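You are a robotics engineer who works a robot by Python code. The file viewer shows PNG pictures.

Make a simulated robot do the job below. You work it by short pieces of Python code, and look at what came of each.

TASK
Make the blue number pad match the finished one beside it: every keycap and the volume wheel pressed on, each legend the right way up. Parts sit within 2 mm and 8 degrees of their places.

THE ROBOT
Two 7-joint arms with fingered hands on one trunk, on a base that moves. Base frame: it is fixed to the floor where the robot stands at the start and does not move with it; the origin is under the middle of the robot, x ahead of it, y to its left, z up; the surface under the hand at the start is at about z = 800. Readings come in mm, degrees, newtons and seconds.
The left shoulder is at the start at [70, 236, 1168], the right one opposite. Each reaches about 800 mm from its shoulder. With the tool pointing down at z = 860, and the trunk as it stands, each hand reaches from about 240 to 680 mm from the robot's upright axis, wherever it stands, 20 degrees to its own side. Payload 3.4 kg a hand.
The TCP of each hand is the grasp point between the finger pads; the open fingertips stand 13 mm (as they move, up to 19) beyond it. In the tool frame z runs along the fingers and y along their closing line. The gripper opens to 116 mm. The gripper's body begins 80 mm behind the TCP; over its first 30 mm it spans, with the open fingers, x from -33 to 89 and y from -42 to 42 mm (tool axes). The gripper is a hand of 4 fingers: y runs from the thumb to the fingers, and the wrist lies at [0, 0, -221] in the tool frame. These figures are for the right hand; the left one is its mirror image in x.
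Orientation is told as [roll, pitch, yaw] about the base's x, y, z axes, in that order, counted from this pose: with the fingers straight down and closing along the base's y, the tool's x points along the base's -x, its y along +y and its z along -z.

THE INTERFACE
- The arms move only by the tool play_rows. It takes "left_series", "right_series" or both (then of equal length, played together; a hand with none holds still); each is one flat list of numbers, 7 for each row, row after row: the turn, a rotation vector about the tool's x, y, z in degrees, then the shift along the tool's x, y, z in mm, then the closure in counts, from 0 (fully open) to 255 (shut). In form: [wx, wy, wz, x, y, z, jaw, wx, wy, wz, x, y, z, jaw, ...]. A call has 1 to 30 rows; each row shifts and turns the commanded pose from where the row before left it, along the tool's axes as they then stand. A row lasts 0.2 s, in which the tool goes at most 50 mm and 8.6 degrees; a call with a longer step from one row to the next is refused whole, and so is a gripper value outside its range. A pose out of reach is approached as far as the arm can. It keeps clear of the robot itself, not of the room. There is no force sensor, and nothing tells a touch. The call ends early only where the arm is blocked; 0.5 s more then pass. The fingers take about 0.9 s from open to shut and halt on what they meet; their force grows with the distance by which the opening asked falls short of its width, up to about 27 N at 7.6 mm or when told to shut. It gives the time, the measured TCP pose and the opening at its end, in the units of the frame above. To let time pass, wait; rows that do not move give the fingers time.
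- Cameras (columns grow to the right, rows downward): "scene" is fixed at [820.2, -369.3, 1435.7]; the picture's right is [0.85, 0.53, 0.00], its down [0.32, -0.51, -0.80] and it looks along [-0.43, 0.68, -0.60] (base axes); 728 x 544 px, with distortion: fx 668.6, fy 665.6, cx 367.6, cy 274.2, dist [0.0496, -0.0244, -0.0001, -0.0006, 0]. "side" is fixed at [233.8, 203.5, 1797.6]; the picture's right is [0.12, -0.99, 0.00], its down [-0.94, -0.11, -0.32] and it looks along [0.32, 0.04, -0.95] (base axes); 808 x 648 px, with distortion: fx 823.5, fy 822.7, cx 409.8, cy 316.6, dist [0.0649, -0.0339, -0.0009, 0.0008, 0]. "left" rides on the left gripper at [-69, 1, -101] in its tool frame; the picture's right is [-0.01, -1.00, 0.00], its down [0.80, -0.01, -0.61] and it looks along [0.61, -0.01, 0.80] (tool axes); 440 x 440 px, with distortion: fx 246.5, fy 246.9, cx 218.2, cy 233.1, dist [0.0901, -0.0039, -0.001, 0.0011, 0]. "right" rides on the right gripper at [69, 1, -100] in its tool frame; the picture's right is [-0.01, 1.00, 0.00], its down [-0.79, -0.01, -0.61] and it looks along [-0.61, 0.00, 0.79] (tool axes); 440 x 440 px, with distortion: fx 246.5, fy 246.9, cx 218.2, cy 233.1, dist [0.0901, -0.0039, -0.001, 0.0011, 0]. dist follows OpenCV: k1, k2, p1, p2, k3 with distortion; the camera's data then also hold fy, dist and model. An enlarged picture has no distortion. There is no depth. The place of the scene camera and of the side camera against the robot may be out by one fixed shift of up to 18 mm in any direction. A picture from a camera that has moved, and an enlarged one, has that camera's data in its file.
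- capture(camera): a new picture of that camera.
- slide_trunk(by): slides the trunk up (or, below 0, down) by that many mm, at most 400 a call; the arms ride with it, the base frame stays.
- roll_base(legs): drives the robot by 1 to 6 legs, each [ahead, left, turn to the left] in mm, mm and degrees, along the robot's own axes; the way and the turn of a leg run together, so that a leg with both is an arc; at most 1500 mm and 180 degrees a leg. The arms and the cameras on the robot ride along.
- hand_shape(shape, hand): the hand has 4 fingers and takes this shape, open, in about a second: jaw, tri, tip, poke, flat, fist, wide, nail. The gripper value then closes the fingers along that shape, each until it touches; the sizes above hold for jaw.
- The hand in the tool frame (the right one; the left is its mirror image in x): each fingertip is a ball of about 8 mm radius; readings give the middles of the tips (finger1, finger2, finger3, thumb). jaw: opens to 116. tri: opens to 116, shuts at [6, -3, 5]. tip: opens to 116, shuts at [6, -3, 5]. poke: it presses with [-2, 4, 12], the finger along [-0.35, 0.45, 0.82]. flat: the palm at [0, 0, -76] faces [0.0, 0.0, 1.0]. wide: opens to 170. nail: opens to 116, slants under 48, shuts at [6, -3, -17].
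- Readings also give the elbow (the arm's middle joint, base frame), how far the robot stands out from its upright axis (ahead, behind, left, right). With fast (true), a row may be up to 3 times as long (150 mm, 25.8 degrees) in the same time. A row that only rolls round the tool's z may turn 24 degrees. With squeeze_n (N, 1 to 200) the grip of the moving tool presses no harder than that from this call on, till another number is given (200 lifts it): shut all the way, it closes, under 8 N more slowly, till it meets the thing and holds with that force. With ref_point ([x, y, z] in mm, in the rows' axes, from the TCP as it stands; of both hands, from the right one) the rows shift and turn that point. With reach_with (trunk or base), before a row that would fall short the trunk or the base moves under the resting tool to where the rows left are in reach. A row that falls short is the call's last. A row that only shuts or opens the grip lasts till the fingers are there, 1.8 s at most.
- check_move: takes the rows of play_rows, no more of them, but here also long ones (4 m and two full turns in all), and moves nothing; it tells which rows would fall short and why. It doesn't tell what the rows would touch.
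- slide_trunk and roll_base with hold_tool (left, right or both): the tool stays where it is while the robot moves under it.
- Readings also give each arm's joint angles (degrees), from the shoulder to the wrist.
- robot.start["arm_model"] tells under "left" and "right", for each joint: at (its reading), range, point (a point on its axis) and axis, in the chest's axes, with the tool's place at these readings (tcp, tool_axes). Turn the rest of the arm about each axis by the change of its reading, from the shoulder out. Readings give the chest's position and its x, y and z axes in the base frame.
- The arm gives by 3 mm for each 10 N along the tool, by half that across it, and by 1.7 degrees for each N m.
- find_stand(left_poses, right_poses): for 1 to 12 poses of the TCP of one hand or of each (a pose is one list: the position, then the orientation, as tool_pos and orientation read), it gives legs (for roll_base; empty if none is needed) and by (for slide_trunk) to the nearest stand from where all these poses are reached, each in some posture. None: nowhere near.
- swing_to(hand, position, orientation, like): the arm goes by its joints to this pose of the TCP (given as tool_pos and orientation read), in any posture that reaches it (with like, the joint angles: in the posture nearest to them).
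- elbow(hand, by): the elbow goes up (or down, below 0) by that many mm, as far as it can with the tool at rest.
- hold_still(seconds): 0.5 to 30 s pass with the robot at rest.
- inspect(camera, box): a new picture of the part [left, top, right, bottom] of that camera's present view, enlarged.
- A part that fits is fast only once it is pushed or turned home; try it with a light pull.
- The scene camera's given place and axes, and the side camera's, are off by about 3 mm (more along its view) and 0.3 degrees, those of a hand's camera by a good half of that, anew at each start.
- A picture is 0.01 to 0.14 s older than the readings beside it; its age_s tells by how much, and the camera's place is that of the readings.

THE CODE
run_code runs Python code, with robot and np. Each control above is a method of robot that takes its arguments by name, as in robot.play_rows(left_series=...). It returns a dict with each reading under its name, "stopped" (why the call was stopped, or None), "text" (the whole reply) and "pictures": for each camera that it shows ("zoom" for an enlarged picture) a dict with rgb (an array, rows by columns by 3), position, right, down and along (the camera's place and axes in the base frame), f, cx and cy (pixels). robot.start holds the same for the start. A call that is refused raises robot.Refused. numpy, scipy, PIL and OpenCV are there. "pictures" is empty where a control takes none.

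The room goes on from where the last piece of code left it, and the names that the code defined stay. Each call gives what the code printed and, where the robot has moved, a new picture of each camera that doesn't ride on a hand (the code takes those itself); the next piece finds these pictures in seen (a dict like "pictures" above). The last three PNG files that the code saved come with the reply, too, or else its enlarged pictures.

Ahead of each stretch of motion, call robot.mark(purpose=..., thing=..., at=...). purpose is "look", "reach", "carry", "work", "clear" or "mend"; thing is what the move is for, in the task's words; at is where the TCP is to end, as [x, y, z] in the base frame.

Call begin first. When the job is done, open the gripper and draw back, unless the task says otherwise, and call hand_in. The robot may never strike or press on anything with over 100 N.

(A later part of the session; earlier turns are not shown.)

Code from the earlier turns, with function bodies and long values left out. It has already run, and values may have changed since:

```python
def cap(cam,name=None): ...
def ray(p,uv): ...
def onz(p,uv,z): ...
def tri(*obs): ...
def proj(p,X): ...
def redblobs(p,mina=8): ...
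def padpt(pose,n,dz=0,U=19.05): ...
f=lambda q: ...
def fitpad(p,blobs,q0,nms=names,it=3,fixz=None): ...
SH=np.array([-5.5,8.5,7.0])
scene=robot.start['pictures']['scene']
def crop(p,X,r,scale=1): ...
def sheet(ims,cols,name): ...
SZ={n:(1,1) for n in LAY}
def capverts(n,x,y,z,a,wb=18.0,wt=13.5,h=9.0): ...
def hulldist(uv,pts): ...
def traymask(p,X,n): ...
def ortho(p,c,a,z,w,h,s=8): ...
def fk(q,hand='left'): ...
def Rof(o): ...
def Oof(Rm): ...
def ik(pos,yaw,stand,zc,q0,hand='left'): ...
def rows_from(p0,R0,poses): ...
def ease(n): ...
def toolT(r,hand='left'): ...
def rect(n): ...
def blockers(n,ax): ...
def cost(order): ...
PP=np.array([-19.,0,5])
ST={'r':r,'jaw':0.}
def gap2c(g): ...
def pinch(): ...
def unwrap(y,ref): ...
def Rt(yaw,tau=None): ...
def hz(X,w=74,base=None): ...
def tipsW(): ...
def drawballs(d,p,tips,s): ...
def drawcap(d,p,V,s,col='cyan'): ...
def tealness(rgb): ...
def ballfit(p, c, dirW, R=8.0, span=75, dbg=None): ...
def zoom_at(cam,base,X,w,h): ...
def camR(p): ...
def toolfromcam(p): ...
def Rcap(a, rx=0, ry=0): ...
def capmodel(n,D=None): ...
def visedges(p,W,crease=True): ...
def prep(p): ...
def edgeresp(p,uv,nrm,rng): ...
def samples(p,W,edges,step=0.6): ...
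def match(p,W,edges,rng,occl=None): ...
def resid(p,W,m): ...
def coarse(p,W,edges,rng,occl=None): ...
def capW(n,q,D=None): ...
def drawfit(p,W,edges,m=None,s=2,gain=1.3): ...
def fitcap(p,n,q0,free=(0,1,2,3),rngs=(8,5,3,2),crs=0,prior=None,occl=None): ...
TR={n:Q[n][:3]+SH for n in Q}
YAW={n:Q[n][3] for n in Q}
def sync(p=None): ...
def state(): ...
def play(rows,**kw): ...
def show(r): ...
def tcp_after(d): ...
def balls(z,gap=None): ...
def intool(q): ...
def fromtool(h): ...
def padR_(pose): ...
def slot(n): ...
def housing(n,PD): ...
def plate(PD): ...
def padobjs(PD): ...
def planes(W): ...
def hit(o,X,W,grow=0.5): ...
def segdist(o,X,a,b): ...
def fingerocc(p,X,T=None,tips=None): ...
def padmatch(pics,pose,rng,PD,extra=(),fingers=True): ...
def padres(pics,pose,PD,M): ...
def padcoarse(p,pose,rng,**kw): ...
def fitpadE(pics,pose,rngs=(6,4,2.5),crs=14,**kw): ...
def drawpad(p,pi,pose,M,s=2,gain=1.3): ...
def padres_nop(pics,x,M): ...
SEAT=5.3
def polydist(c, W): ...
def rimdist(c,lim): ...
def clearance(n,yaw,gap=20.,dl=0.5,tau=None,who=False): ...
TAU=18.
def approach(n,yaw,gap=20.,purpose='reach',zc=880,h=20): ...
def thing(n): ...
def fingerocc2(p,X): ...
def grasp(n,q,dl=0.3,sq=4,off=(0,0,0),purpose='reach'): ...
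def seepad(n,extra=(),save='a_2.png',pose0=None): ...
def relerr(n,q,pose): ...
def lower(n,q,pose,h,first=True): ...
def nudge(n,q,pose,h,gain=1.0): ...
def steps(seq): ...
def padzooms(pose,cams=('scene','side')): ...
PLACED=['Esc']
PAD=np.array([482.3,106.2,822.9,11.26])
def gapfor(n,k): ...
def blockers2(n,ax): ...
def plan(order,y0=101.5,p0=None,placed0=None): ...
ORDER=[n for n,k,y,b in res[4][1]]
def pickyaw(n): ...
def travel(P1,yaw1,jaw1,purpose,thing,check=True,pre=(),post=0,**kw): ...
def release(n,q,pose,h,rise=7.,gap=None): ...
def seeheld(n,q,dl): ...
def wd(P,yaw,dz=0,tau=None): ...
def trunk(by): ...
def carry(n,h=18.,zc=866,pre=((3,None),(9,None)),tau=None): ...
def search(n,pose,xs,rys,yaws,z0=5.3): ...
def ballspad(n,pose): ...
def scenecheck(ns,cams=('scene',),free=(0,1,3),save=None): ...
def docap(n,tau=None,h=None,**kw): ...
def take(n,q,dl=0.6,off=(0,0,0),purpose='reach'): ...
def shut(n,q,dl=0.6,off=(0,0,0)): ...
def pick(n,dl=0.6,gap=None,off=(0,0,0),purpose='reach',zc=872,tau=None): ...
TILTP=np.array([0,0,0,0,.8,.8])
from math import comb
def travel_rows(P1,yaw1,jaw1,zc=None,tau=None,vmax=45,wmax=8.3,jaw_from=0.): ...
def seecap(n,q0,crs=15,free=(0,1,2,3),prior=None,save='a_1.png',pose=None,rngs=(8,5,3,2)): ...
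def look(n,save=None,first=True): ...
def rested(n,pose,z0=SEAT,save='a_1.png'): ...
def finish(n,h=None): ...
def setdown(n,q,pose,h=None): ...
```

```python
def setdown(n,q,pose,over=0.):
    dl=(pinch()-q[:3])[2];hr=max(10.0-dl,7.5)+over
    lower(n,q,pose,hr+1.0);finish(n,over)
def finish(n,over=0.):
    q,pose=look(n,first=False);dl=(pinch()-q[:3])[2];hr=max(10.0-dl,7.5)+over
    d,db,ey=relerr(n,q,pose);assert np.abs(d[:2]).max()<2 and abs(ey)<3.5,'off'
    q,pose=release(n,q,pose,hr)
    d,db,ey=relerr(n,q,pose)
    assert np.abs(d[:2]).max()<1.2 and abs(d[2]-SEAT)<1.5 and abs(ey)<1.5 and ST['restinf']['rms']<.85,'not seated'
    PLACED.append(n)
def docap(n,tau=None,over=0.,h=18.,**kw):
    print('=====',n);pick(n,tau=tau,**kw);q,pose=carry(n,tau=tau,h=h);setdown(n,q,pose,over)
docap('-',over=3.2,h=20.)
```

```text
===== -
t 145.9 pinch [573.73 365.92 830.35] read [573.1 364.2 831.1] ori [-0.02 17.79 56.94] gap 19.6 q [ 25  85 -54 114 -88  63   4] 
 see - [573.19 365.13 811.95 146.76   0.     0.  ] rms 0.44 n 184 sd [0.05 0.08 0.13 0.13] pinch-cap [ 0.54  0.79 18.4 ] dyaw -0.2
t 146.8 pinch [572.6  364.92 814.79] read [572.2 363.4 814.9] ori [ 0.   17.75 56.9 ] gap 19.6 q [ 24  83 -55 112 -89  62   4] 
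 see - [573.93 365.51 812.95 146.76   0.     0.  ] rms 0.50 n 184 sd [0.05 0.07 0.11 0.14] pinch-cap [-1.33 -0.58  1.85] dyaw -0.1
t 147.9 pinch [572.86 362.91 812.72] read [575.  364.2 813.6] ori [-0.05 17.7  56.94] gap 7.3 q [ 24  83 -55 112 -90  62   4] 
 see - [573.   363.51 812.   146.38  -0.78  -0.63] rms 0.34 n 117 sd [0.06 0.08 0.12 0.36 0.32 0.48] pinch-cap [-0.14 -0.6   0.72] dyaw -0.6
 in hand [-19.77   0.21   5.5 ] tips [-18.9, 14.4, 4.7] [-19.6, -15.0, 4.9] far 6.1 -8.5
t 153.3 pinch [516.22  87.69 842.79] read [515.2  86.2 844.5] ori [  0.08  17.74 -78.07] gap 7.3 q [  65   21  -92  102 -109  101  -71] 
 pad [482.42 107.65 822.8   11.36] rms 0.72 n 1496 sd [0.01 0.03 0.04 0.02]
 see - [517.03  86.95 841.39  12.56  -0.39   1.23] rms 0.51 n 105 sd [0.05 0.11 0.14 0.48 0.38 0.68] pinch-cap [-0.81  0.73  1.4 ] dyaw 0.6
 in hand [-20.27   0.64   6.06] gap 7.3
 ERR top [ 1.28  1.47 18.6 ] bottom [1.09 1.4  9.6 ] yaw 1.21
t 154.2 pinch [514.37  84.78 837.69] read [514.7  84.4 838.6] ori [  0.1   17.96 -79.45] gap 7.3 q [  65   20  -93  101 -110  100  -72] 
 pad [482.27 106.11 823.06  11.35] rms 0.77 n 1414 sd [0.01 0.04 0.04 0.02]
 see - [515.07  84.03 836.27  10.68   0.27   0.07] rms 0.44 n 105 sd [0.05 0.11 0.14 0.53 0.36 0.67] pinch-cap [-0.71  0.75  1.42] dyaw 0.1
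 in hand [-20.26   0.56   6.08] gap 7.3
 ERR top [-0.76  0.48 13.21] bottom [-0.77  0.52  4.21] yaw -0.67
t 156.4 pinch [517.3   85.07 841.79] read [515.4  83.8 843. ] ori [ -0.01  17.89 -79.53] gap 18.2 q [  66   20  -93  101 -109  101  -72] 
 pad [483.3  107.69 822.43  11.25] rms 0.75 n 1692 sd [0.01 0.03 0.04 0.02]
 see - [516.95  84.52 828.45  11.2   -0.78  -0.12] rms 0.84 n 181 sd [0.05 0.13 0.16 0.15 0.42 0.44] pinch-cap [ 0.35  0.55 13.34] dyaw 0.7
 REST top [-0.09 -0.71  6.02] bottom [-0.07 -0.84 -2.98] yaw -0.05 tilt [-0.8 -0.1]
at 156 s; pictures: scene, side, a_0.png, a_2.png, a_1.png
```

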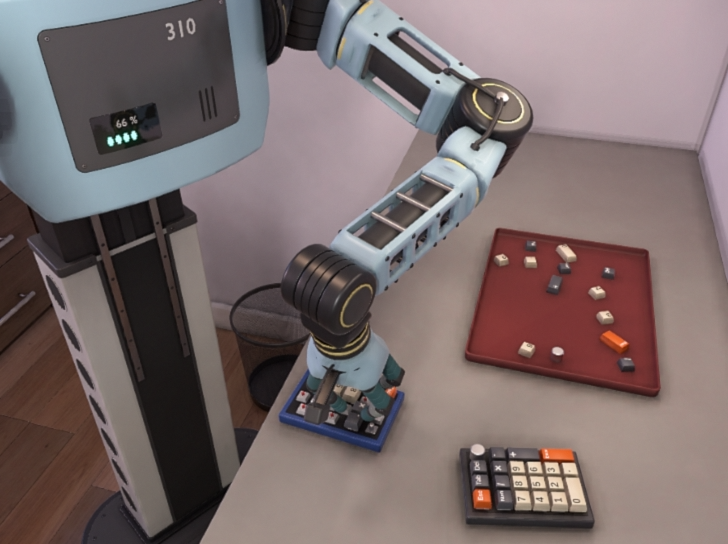

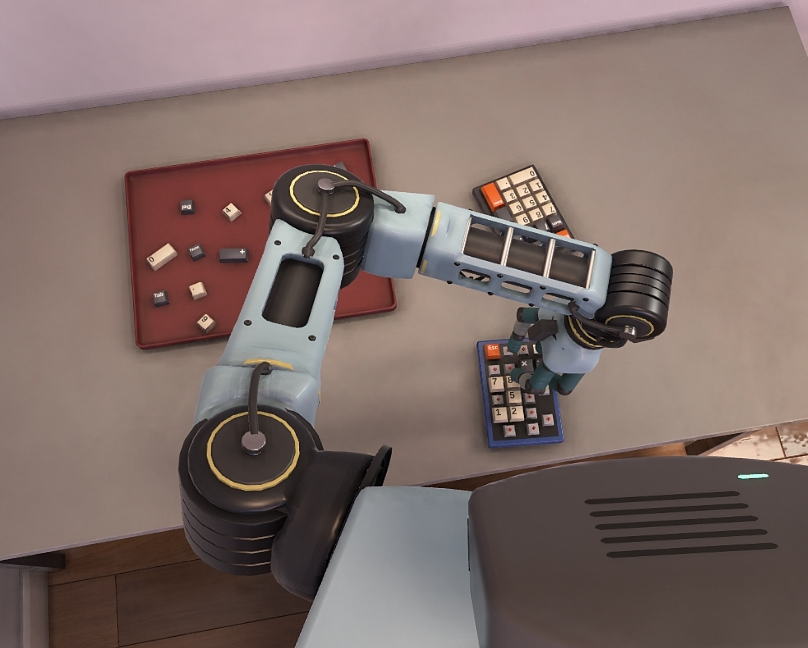

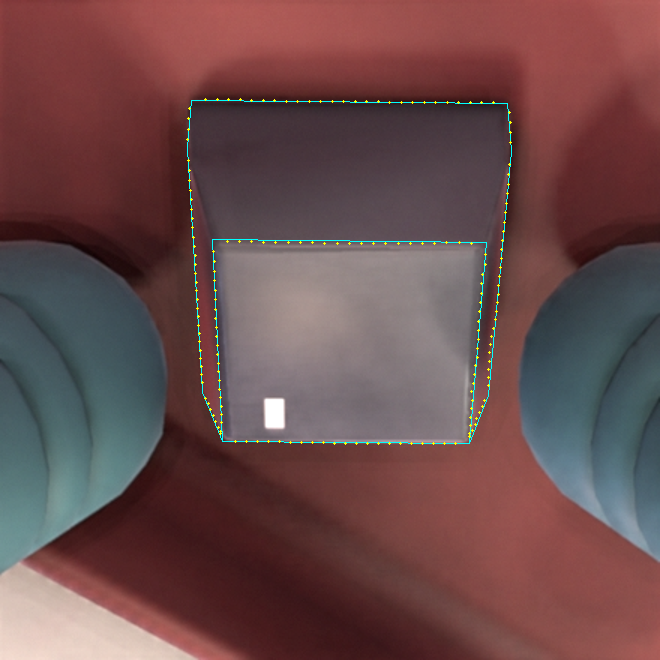

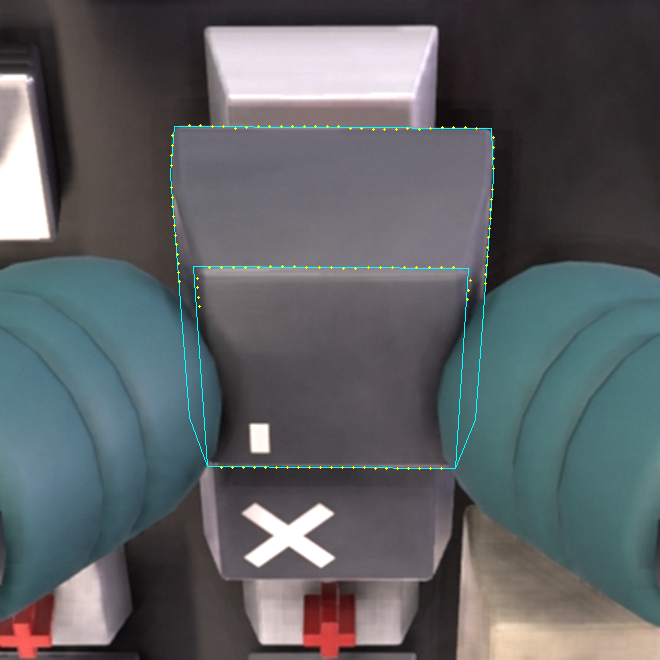

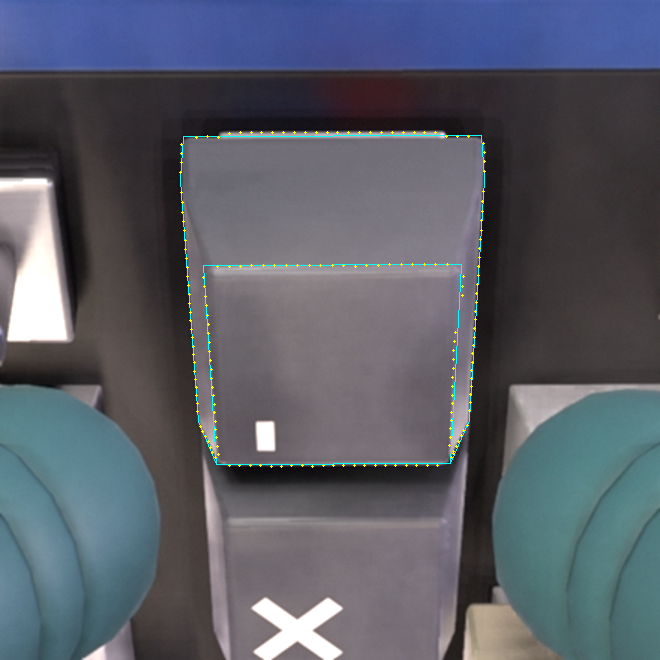

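```python
docap('+')
```

```text
===== +
t 159.9 pinch [622.53 489.15 832.8 ] read [621.3 489.2 834.7] ori [ -0.14  17.97 -81.78] gap 19.1 q [  64   85  -92  106 -113   77 -129] 
 see + [623.66 490.22 811.35 -81.99   0.     0.  ] rms 0.28 n 312 sd [0.02 0.08 0.13 0.07] pinch-cap [-1.13 -1.07 21.44] dyaw -0.2
t 160.8 pinch [622.66 492.08 813.39] read [623.7 489.8 813.7] ori [ -0.28  17.97 -82.14] gap 19.1 q [  62   83  -93  103 -114   74 -129] 
 see + [621.93 492.08 812.22 -81.86   0.     0.  ] rms 0.38 n 312 sd [0.02 0.08 0.11 0.07] pinch-cap [0.73 0.01 1.18] dyaw 0.3
t 161.7 pinch [623.09 491.07 813.44] read [622.4 491.1 814. ] ori [ -0.22  17.93 -82.28] gap 7.7 q [  62   83  -93  103 -114   74 -129] 
 see + [623.53 491.13 812.59 -81.91   0.08   0.17] rms 0.25 n 237 sd [0.04 0.09 0.12 0.07 0.31 0.2 ] pinch-cap [-0.44 -0.06  0.85] dyaw 0.4
 in hand [-19.26   0.45   5.81] tips [-18.8, 15.7, 4.1] [-18.4, -14.2, 4.4] far 5.8 -8.5
t 166.3 pinch [488.65  78.65 839.25] read [488.3  77.  840.1] ori [ 0.16 17.72 10.92] gap 6.4 q [  61   31  -88  108 -100   81   12] 
 pad [482.97 107.45 822.65  11.14] rms 0.68 n 1432 sd [0.02 0.01 0.03 0.02]
 see + [488.91  79.56 838.    10.98   1.05  -0.36] rms 0.33 n 202 sd [0.1  0.04 0.14 0.08 0.35 0.22] pinch-cap [-0.25 -0.91  1.25] dyaw 0.1
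 in hand [-19.78   0.84   6.06] gap 6.4
 ERR top [ 0.44  0.07 15.36] bottom [0.5  0.23 6.36] yaw -0.16
t 167.2 pinch [487.04  77.85 833.33] read [487.2  77.4 832.6] ori [ 0.36 17.77 11.47] gap 6.4 q [  60   31  -89  108 -101   81   12] 
 pad [482.49 106.61 822.76  11.17] rms 0.70 n 1501 sd [0.02 0.01 0.03 0.01]
 see + [487.18  78.7  832.1   11.43   1.67  -0.41] rms 0.36 n 175 sd [0.15 0.05 0.16 0.08 0.42 0.2 ] pinch-cap [-0.14 -0.85  1.23] dyaw -0.0
 in hand [-19.67   0.79   6.08] gap 6.4
 ERR top [-0.8   0.28  9.34] bottom [-0.74  0.55  0.34] yaw 0.26
t 169.3 pinch [487.7   77.13 839.68] read [487.7  77.  840.2] ori [ 0.29 17.74 11.4 ] gap 18.1 q [  61   31  -88  108 -101   81   12] 
 pad [482.34 105.63 822.98  11.12] rms 0.72 n 1793 sd [0.02 0.01 0.03 0.01]
 see + [487.63  77.65 828.17  11.17   0.44  -0.09] rms 0.21 n 278 sd [0.12 0.04 0.15 0.07 0.35 0.21] pinch-cap [ 0.07 -0.52 11.51] dyaw -0.2
 REST top [-0.21  0.1   5.19] bottom [-0.19  0.17 -3.81] yaw 0.04 tilt [ 0.4 -0.1]
at 169 s; pictures: scene, side, a_0.png, a_2.png, a_1.png
```

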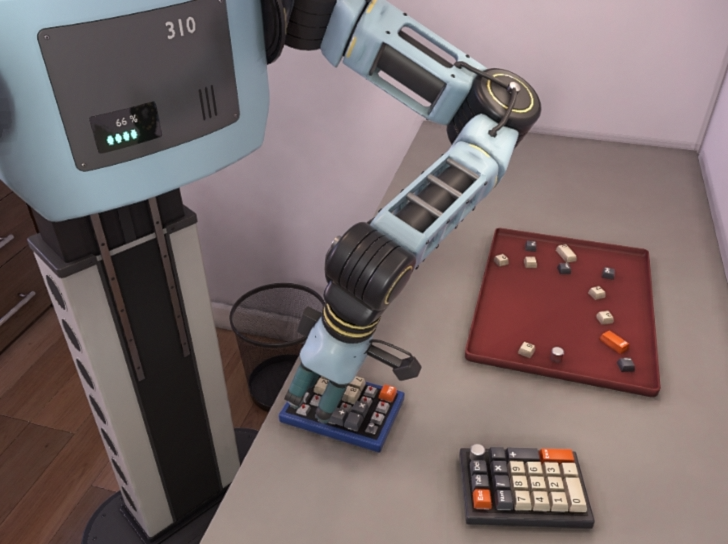

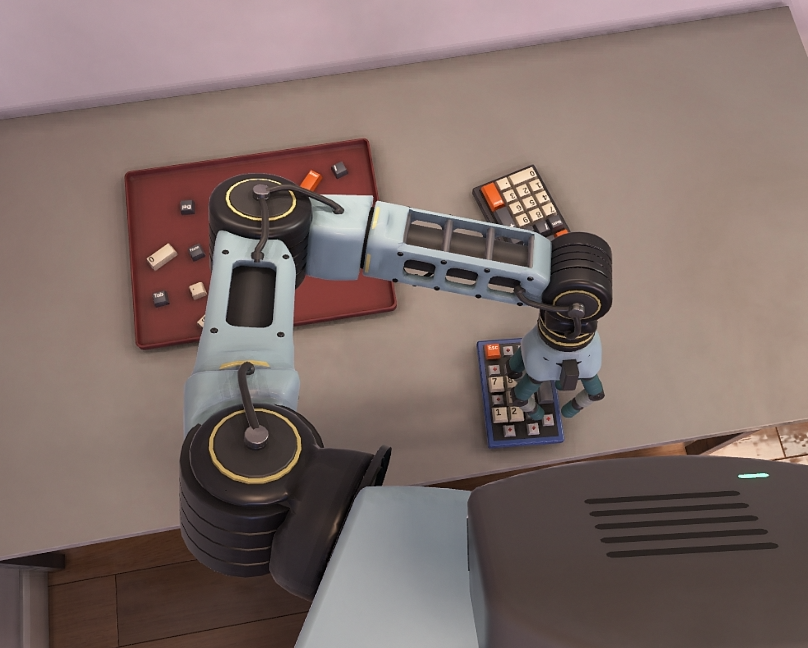

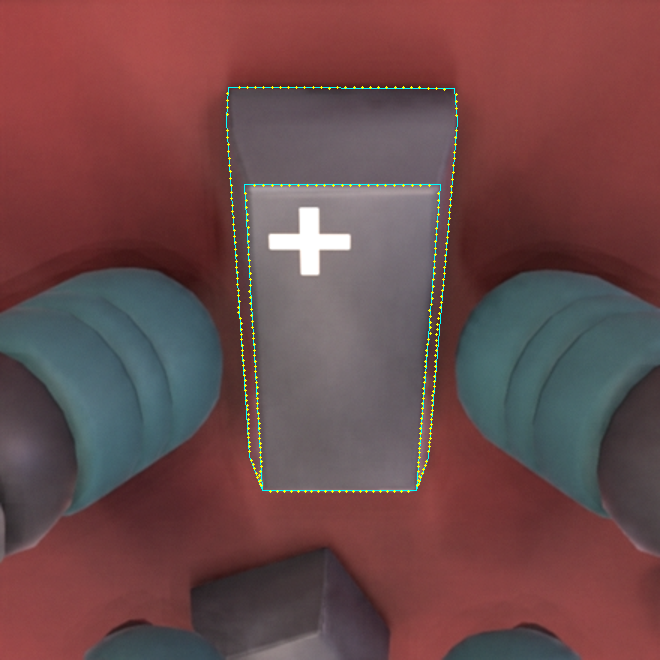

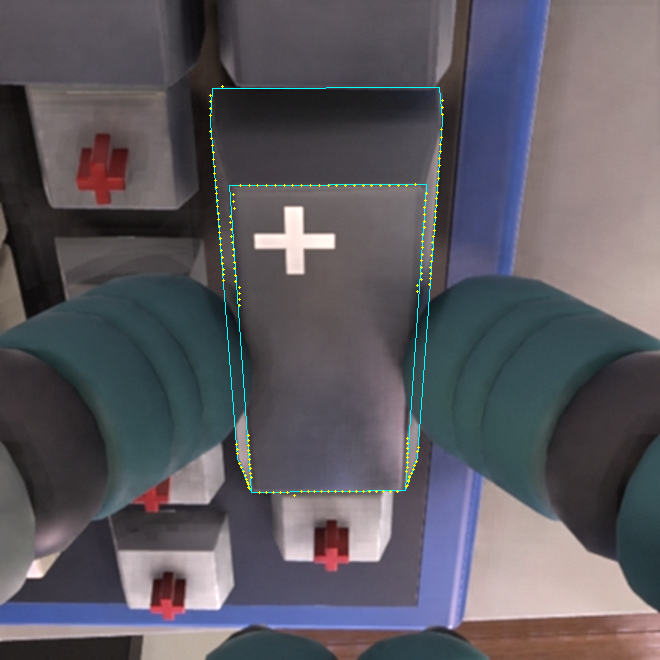

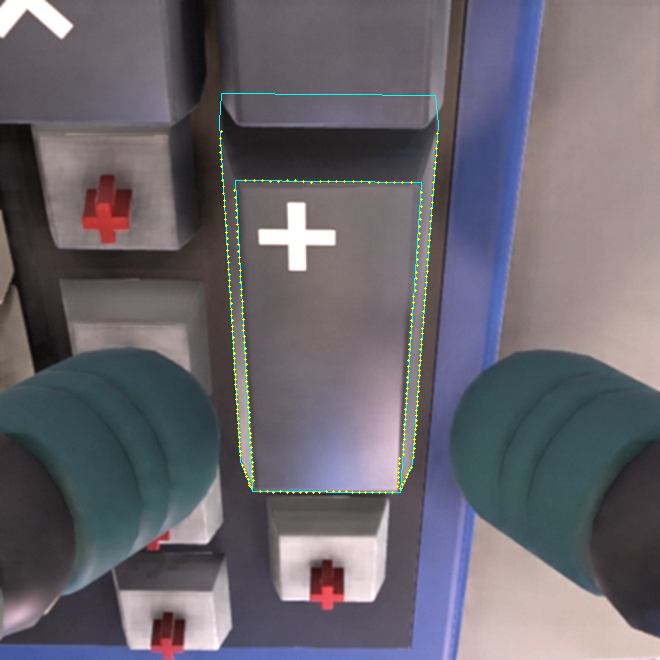

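```python
def docap(n,tau=None,over=0.,h=20.,**kw):
    print('=====',n);pick(n,tau=tau,**kw);q,pose=carry(n,tau=tau,h=h);setdown(n,q,pose,over)
docap('6',gap=19.)
docap('Del',over=3.2,h=21.)
```

```text
===== 6
t 172.7 pinch [642.31 328.98 832.99] read [642.1 329.5 833.2] ori [ 0.02 18.18 90.03] gap 18.1 q [ 51  76 -76 106 -91  57  39] 
 see 6 [641.15 328.84 813.68   0.05   0.     0.  ] rms 0.43 n 184 sd [0.01 0.09 0.13 0.13] pinch-cap [ 1.16  0.14 19.31] dyaw 0.0
t 173.7 pinch [640.19 327.54 812.32] read [639.5 326.5 813.7] ori [-0.11 18.2  90.06] gap 18.1 q [ 49  75 -77 104 -92  54  39] 
 see 6 [640.98 328.78 811.59   0.17   0.     0.  ] rms 0.46 n 184 sd [0.01 0.08 0.1  0.12] pinch-cap [-0.79 -1.24  0.72] dyaw 0.1
t 174.8 pinch [640.72 327.81 813.87] read [640.  328.6 815.2] ori [ 0.02 18.09 90.03] gap 7.5 q [ 49  75 -77 104 -92  55  38] 
 see 6 [640.05 328.87 813.61  -0.14   0.6    0.44] rms 0.32 n 111 sd [0.04 0.09 0.12 0.38 0.35 0.49] pinch-cap [ 0.66 -1.06  0.26] dyaw -0.2
 in hand [-20.09   0.66   4.92] tips [-19.0, 15.0, 5.0] [-18.5, -13.9, 4.8] far 5.8 -9.2
t 177.5 pinch [476.23  94.7  842.55] read [476.7  94.3 844.5] ori [  0.09  17.72 101.4 ] gap 7.4 q [  50   43  -86  128 -134   73  112] 
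 pad [482.52 106.9  822.92  11.29] rms 0.92 n 2239 sd [0.01 0.02 0.03 0.02]
 see 6 [475.33  95.5  841.09  11.19   0.51  -0.  ] rms 0.36 n 103 sd [0.04 0.1  0.14 0.46 0.47 0.6 ] pinch-cap [ 0.9  -0.8   1.46] dyaw -0.2
 in hand [-20.36   0.73   6.1 ] gap 7.4
 ERR top [ 0.24 -0.24 18.17] bottom [ 0.24 -0.16  9.17] yaw -0.10
t 178.6 pinch [475.77  94.7  833.49] read [476.4  94.1 834. ] ori [  0.23  17.82 101.36] gap 7.4 q [  49   43  -86  128 -135   72  111] 
 pad [482.14 105.82 822.05  11.3 ] rms 1.00 n 1963 sd [0.01 0.02 0.03 0.02]
 see 6 [474.85  95.43 831.97  11.3    0.22  -0.12] rms 0.32 n 70 sd [0.06 0.18 0.19 0.41 0.41 0.5 ] pinch-cap [ 0.92 -0.74  1.52] dyaw -0.1
 in hand [-20.32   0.75   6.17] gap 7.4
 ERR top [0.34 0.76 9.92] bottom [0.36 0.8  0.92] yaw -0.01
t 181.0 pinch [475.39  94.57 839.43] read [476.1  93.1 840.2] ori [  0.18  17.77 101.33] gap 18.4 q [  51   43  -87  128 -134   72  112] 
 pad [482.11 106.12 823.21  11.23] rms 0.97 n 2189 sd [0.01 0.02 0.03 0.02]
 see 6 [474.56  94.95 828.59  11.07   0.39  -0.15] rms 0.36 n 150 sd [0.05 0.13 0.15 0.15 0.42 0.35] pinch-cap [ 0.83 -0.38 10.84] dyaw -0.3
 REST top [-0.06  0.04  5.39] bottom [-0.04  0.1  -3.61] yaw -0.16 tilt [ 0.4 -0.1]
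===== Del
t 184.7 pinch [681.19 567.41 828.59] read [681.9 566.7 829.7] ori [   0.53   18.1  -167.01] gap 18.4 q [  44   92  -76   92 -101   42  125] 
 see Del [682.76 566.63 811.98 192.1    0.     0.  ] rms 0.39 n 184 sd [0.09 0.02 0.13 0.13] pinch-cap [-1.57  0.78 16.61] dyaw -0.9
t 185.6 pinch [683.78 564.35 813.16] read [683.8 566.1 813.5] ori [   0.58   18.08 -167.72] gap 18.4 q [  43   90  -76   90 -101   41  124] 
 see Del [683.16 564.9  812.47 192.21   0.     0.  ] rms 0.40 n 184 sd [0.08 0.02 0.1  0.12] pinch-cap [ 0.62 -0.55  0.69] dyaw -0.1
t 186.5 pinch [683.72 563.96 813.29] read [683.9 565.7 813.6] ori [   0.64   18.03 -167.7 ] gap 10.2 q [  43   90  -76   90 -101   41  124] 
 see Del [682.92 564.38 812.92 192.15  -0.82  -0.  ] rms 0.31 n 108 sd [0.09 0.04 0.12 0.44 0.58 0.38] pinch-cap [ 0.8  -0.42  0.37] dyaw -0.1
 in hand [-19.78  -0.58   5.13] tips [-19.1, 13.5, 4.2] [-18.0, -15.5, 4.1] far 7.3 -7.6
t 192.2 pinch [533.21 109.71 840.67] read [532.9 108.4 842.2] ori [ 0.35 17.8  11.11] gap 9.0 q [ 59  36 -84 105 -99  84   2] 
 pad [483.05 106.91 822.18  11.12] rms 0.80 n 1821 sd [0.03 0.01 0.04 0.02]
 see Del [533.98 108.52 839.47  11.06  -1.1   -1.35] rms 0.49 n 103 sd [0.1  0.05 0.13 0.44 0.58 0.35] pinch-cap [-0.77  1.19  1.2 ] dyaw -0.1
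 in hand [-19.87  -1.32   5.97] gap 9.0
 ERR top [-1.16  1.28 17.29] bottom [-0.95  1.1   8.29] yaw -0.06
t 193.2 pinch [533.64 108.31 837.86] read [533.6 106.2 838.1] ori [ 0.2  17.87 11.05] gap 9.0 q [ 59  36 -84 104 -99  84   2] 
 pad [482.33 107.31 822.86  11.07] rms 0.80 n 1653 sd [0.03 0.01 0.04 0.02]
 see Del [534.23 106.93 836.54  11.26  -0.2   -0.73] rms 0.56 n 104 sd [0.1  0.05 0.13 0.41 0.54 0.33] pinch-cap [-0.59  1.38  1.33] dyaw 0.2
 in hand [-19.71  -1.47   6.16] gap 9.0
 ERR top [-0.57 -0.82 13.68] bottom [-0.46 -0.85  4.68] yaw 0.19
t 196.0 pinch [533.99 109.35 842.93] read [534.9 108.7 843.8] ori [ 0.17 17.92 11.11] gap 17.5 q [ 60  36 -83 105 -98  84   2] 
 pad [481.69 106.43 822.31  11.16] rms 0.76 n 2323 sd [0.02 0.01 0.03 0.01]
 see Del [534.16 107.15 827.83  11.26  -0.02  -0.96] rms 0.49 n 184 sd [0.09 0.04 0.13 0.14 0.33 0.35] pinch-cap [-0.16  2.21 15.1 ] dyaw 0.2
 REST top [0.18 0.07 5.52] bottom [ 0.33  0.07 -3.48] yaw 0.10 tilt [-0. -1.]
at 196 s; pictures: scene, side, a_0.png, a_2.png, a_1.png
```

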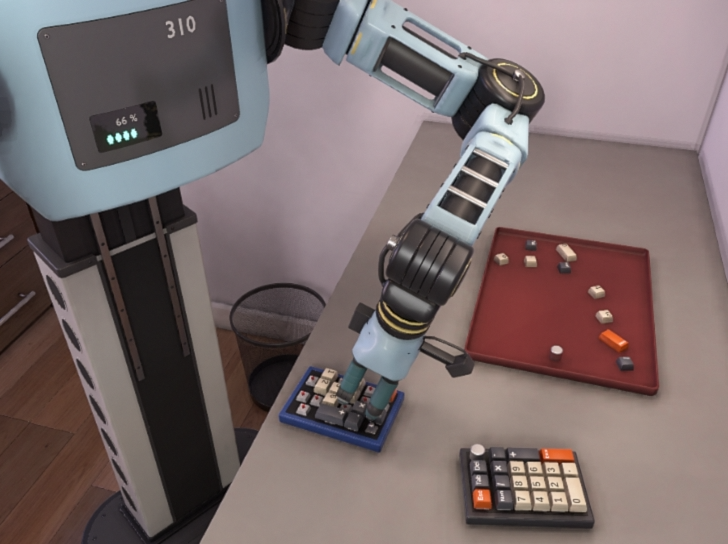

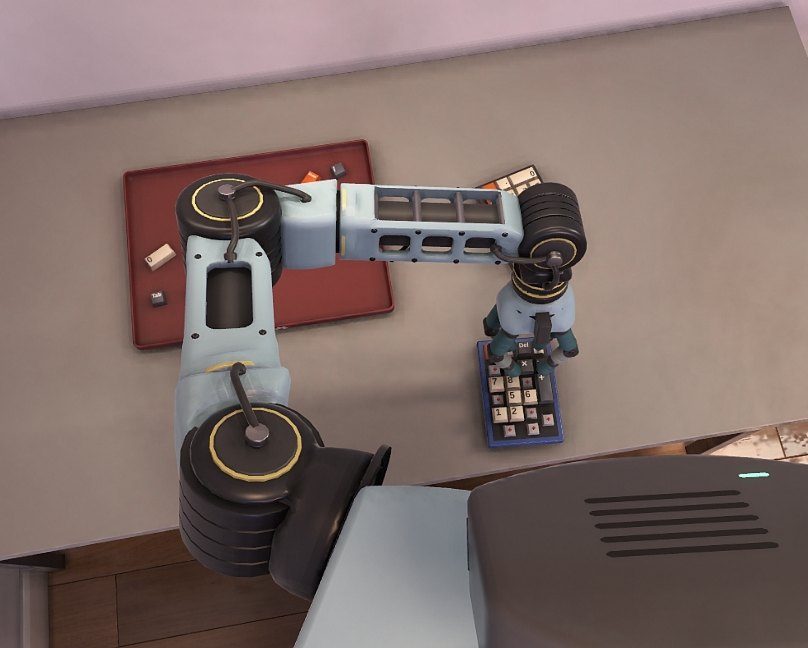

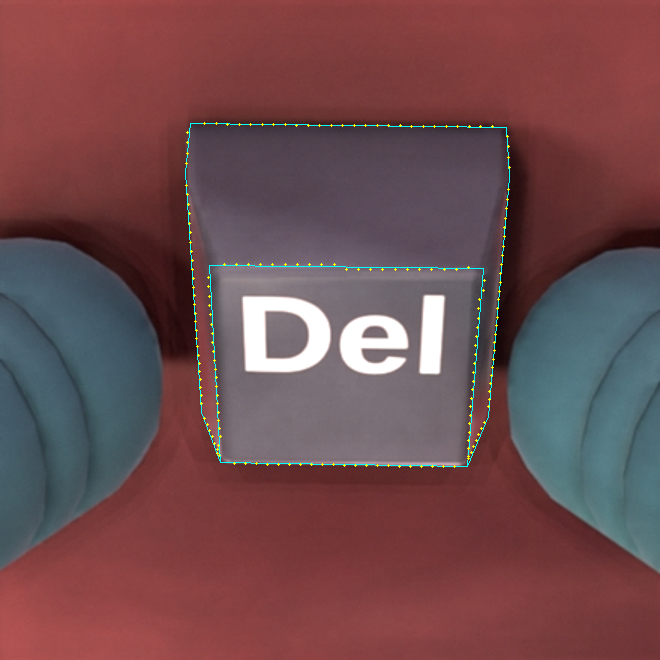

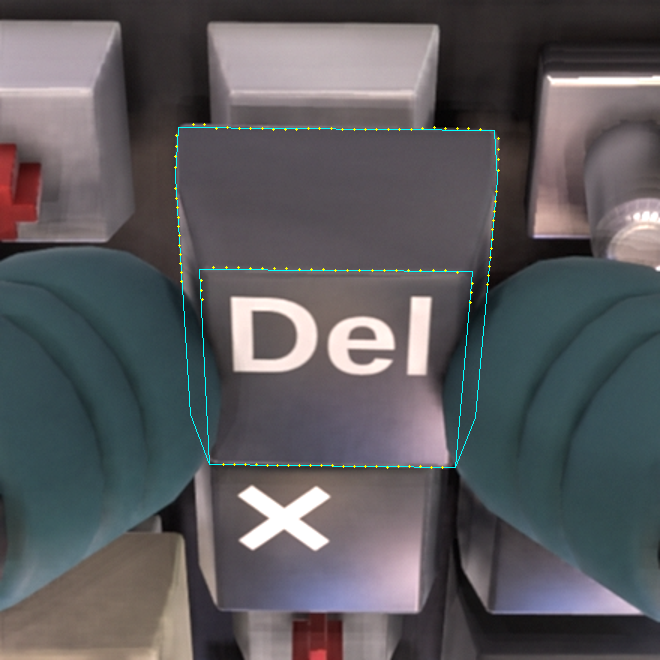

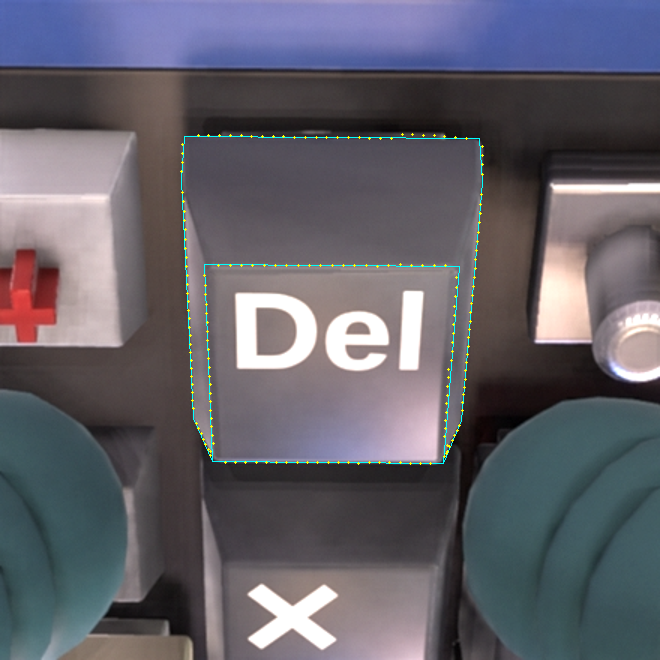

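```python
def remeasure(ns,save='a_1.png'):
    ims=[];D=[]
    for n in ns:
        z=zoom_at('scene',scene,TR[n]-SH-[0,0,4],92,68)
        q0=np.r_[TR[n]-SH,YAW[n]];q,inf=fitcap(z,n,q0,free=(0,1,3),crs=24)
        print(n,(q[:4]-q0).round(2),round(inf['rms'],2),inf['n']);D.append(q[:4]-q0)
        ims.append(drawfit(z,capW(n,q),inf['E'],None,1).crop((214,121,514,421)))
        if inf['rms']<.9: TR[n]=q[:3]+SH;YAW[n]=q[3]
    sheet(ims,5,save);return np.array(D)
left=[n for n in ORDER if n not in PLACED];print(left)
D=remeasure(left)
pose,inf=seepad('Del',save='a_2.png')
```

```text
['Enter', '0', '4', 'Num', '9', '.', 'Tab', '/', '3']
Enter [-2.01 -0.07  1.26 -0.46] 0.51 254
0 [-0.26  0.48  0.83 -0.58] 0.23 254
4 [-1.06  0.2   1.08 -0.16] 0.31 158
Num [-0.61  0.41  1.13 -0.53] 0.36 158
9 [-0.35  0.98  1.15 -0.45] 0.31 158
. [-0.36  0.7   1.15 -0.39] 0.28 158
Tab [-0.23  1.07  1.02 -0.57] 0.34 184
/ [-2.31 -0.21  1.35 -0.5 ] 0.5 158
3 [-1.35  0.18  1.03 -0.22] 0.32 158
 pad [481.69 106.44 822.3   11.18] rms 0.77 n 2708 sd [0.02 0.01 0.03 0.01]
at 196 s; pictures: a_1.png, a_2.png
```

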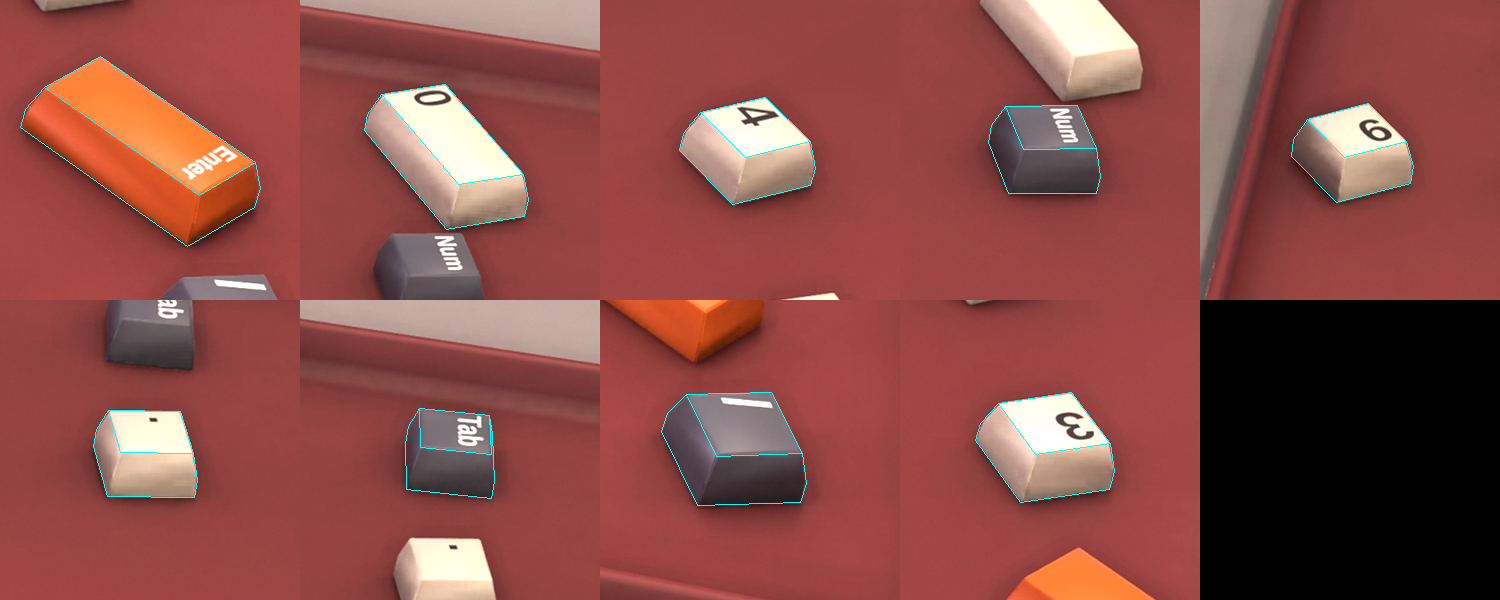

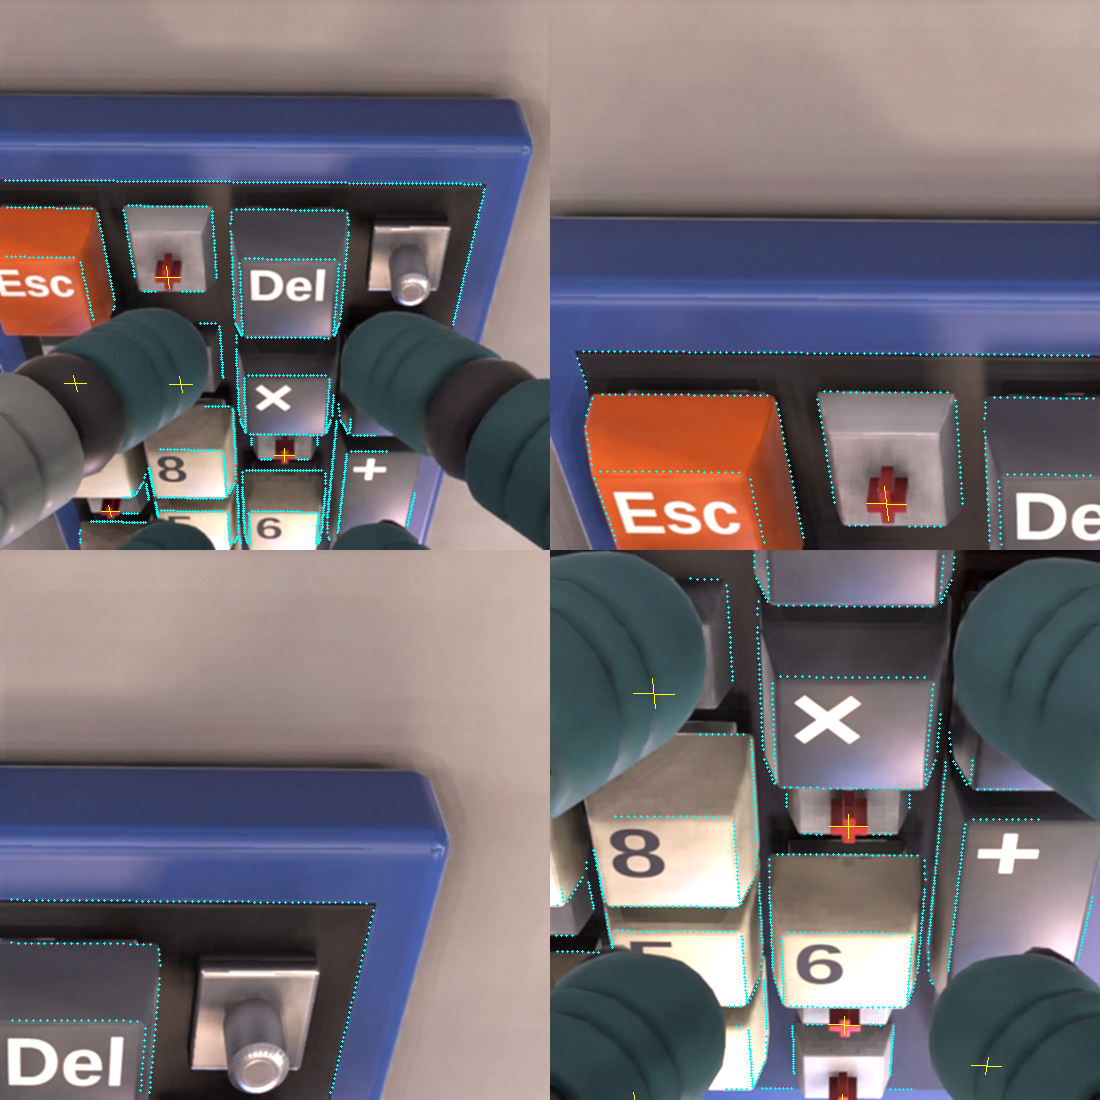

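```python
for n,d in zip(left,D):
    o=np.array(scene['position']);X=TR[n]-SH;X=o+(X-o)*(X[2]-d[2]-o[2])/(X[2]-o[2]);print(n,(X+SH-TR[n]+d[:3]).round(2),end='; ');TR[n]=X+SH
TR['knob']=TR['knob']+[-2.5,2.0,0];LIM=(627.5,870.5,107.5,431)
print()
def look(n,save=None,first=True):
    q0=fromtool(ST['h'])
    pose,inf=seepad(n,extra=[capW(n,q0)],save=save)
    assert inf['rms']<1.25 and np.abs(pose-PAD).max()<4 and abs(pose[3]-PAD[3])<.6,'odd pad fit'
    if first: q,inf=seecap(n,q0,crs=16,free=range(6),prior=TILTP,save='a_2.png',pose=pose)
    else: q,inf=seecap(n,q0,crs=0,free=range(6),prior=np.array([1,1,1,.8,1,1.]),save='a_2.png',pose=pose,rngs=(5,3,2))
    h=intool(q);print(' in hand',h[0].round(2),'gap',ST['r']['left_finger_gap'])
    assert inf['rms']<.8 and inf['n']>45 and np.linalg.norm(h[0]-ST['h'][0])<2.0 and np.abs(q[4:]).max()<6,'cap moved in hand'
    ST['h']=h
    d,db,ey=relerr(n,q,pose);print(' ERR top',d.round(2),'bottom',db.round(2),'yaw %.2f'%ey)
    return q,pose
print(clearance('Enter',pickyaw('Enter')),clearance('0',pickyaw('0'),37.5))
docap('Enter')
```

```text
Enter [-2.17  1.47  0.  ]; 0 [-0.53  1.73  0.  ]; 4 [-1.29  1.68  0.  ]; Num [-0.96  2.02  0.  ]; 9 [-0.88  2.57  0.  ]; . [-0.81  2.32  0.  ]; Tab [-0.65  2.58  0.  ]; / [-2.43  1.36  0.  ]; 3 [-1.52  1.5   0.  ]; 
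[(18.8, '/'), (3.1, '3')] [(1.1, 'rim'), (5.2, 'Tab')]
===== Enter
t 199.1 pinch [735.17 412.28 831.43] read [735.1 411.3 832.1] ori [  0.03  18.14 -23.81] gap 17.8 q [ 65  52 -81  61 -98  91 -90] 
 see Enter [735.7  412.27 812.69 -23.68   0.     0.  ] rms 0.25 n 312 sd [0.06 0.03 0.1  0.07] pinch-cap [-0.52  0.01 18.74] dyaw 0.1
t 200.1 pinch [736.44 410.92 814.58] read [736.4 408.8 815.3] ori [  0.11  18.17 -23.73] gap 17.8 q [ 64  50 -81  58 -98  89 -91] 
 see Enter [736.13 411.93 812.82 -23.67   0.     0.  ] rms 0.33 n 309 sd [0.07 0.03 0.09 0.06] pinch-cap [ 0.31 -1.01  1.76] dyaw 0.1
t 201.2 pinch [736.1  411.33 813.69] read [736.7 410.3 814.4] ori [  0.09  18.11 -23.71] gap 6.7 q [ 64  50 -81  58 -99  89 -91] 
 see Enter [735.43 411.76 812.78 -23.7    0.43  -0.05] rms 0.25 n 238 sd [0.09 0.05 0.12 0.07 0.3  0.18] pinch-cap [ 0.67 -0.42  0.92] dyaw 0.0
 in hand [-18.54   0.12   6.12] tips [-19.2, 15.1, 5.7] [-18.2, -14.5, 4.9] far 7.0 -7.0
t 205.4 pinch [452.54  71.79 841.68] read [451.5  69.5 843.2] ori [ 0.28 17.81 11.17] gap 8.9 q [  57   30  -87  113 -104   83   18] 
 pad [482.58 107.72 822.67  11.28] rms 0.62 n 1272 sd [0.03 0.01 0.05 0.03]
 see Enter [452.36  71.9  840.71  10.76   1.15  -0.43] rms 0.36 n 231 sd [0.09 0.04 0.13 0.08 0.33 0.21] pinch-cap [ 0.18 -0.11  0.97] dyaw -0.4
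 in hand [-19.15   0.14   5.97] gap 8.9
 ERR top [ 1.46 -0.64 18.04] bottom [ 1.52 -0.46  9.04] yaw -0.52
t 206.2 pinch [452.28  71.39 835.04] read [452.1  70.5 836.2] ori [ 0.44 17.78 11.76] gap 8.9 q [  56   29  -87  112 -105   83   18] 
 pad [483.33 107.08 823.52  11.3 ] rms 0.69 n 1188 sd [0.03 0.01 0.05 0.03]
 see Enter [452.    71.47 834.02  11.22   1.5   -0.57] rms 0.37 n 206 sd [0.14 0.05 0.15 0.08 0.39 0.21] pinch-cap [ 0.28 -0.09  1.02] dyaw -0.5
 in hand [-19.07   0.14   6.05] gap 8.9
 ERR top [ 0.4  -0.2  10.49] bottom [0.49 0.03 1.5 ] yaw -0.08
t 208.3 pinch [450.27  71.59 841.45] read [450.2  71.2 840.8] ori [ 0.39 17.93 11.73] gap 19.1 q [  57   30  -87  113 -105   83   19] 
 pad [481.79 107.28 824.05  11.26] rms 0.63 n 1300 sd [0.03 0.01 0.04 0.02]
 see Enter [450.23  71.98 829.47  10.95   0.12  -0.48] rms 0.31 n 278 sd [0.13 0.05 0.15 0.07 0.37 0.22] pinch-cap [ 0.04 -0.39 11.98] dyaw -0.8
 REST top [0.25 0.12 5.42] bottom [ 0.33  0.14 -3.58] yaw -0.31 tilt [ 0.1 -0.5]
at 208 s; pictures: scene, side, a_0.png, a_2.png, a_1.png
```

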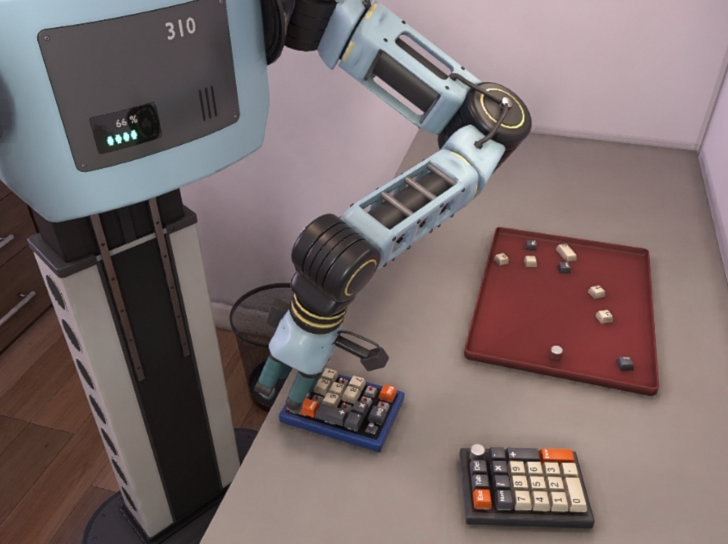

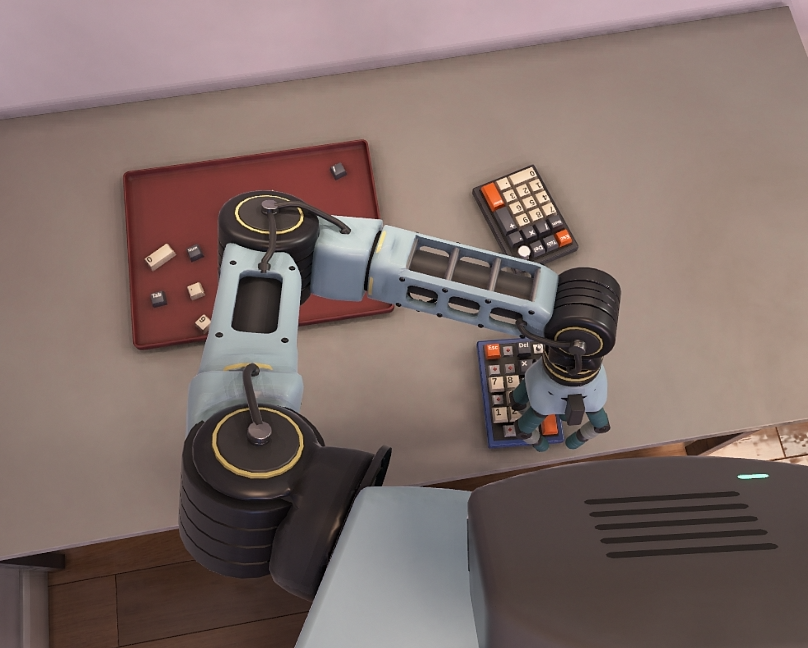

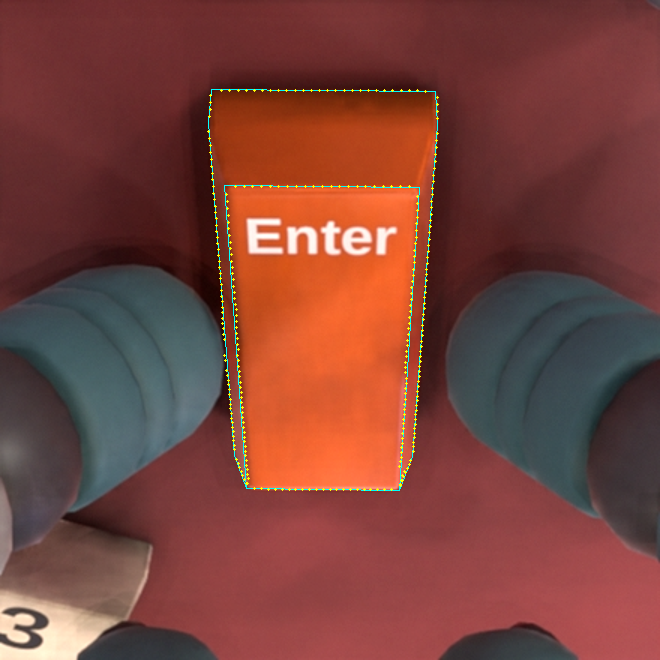

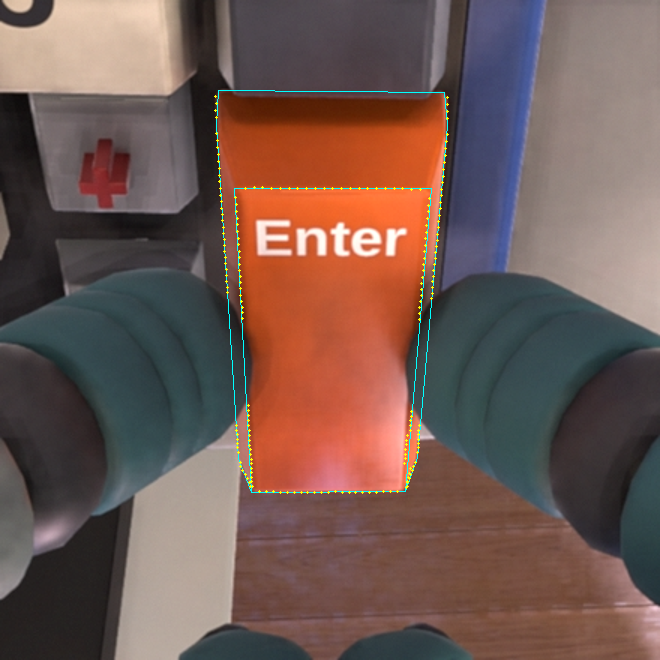

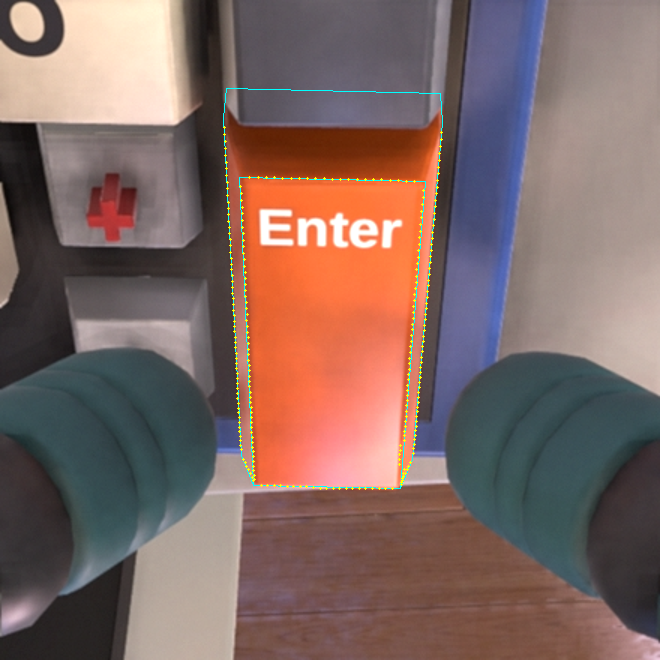

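```python
pick('0',gap=38.,dl=0.4)
```

```text
t 212.5 pinch [606.92 585.08 827.08] read [606.8 582.4 827.6] ori [-0.15 18.1  46.59] gap 37.2 q [ 46  90 -78  76 -68  72 -50] 
 see 0 [608.8  586.75 812.84  46.58   0.     0.  ] rms 0.36 n 280 sd [0.05 0.05 0.09 0.09] pinch-cap [-1.89 -1.67 14.24] dyaw -0.0
t 213.4 pinch [609.52 586.62 813.92] read [609.2 585.4 814.2] ori [-0.13 18.13 46.65] gap 37.2 q [ 45  88 -78  74 -68  71 -51] 
 see 0 [610.3  586.22 812.01  46.68   0.     0.  ] rms 0.51 n 280 sd [0.05 0.06 0.09 0.09] pinch-cap [-0.77  0.4   1.91] dyaw 0.0
t 214.5 pinch [608.28 585.62 814.25] read [611.2 585.7 814.3] ori [-0.11 18.01 46.61] gap 23.8 q [ 45  88 -78  74 -68  71 -51] 
 see 0 [607.65 585.87 813.7   46.78  -0.18  -0.27] rms 0.30 n 205 sd [0.07 0.07 0.1  0.36 0.44 0.3 ] pinch-cap [ 0.64 -0.25  0.55] dyaw 0.2
 in hand [-18.93   0.64   5.6 ] tips [-18.4, 25.2, 4.7] [-18.2, -22.8, 5.0] far 16.3 -13.9
at 215 s; pictures: scene, side, a_0.png, a_1.png
```

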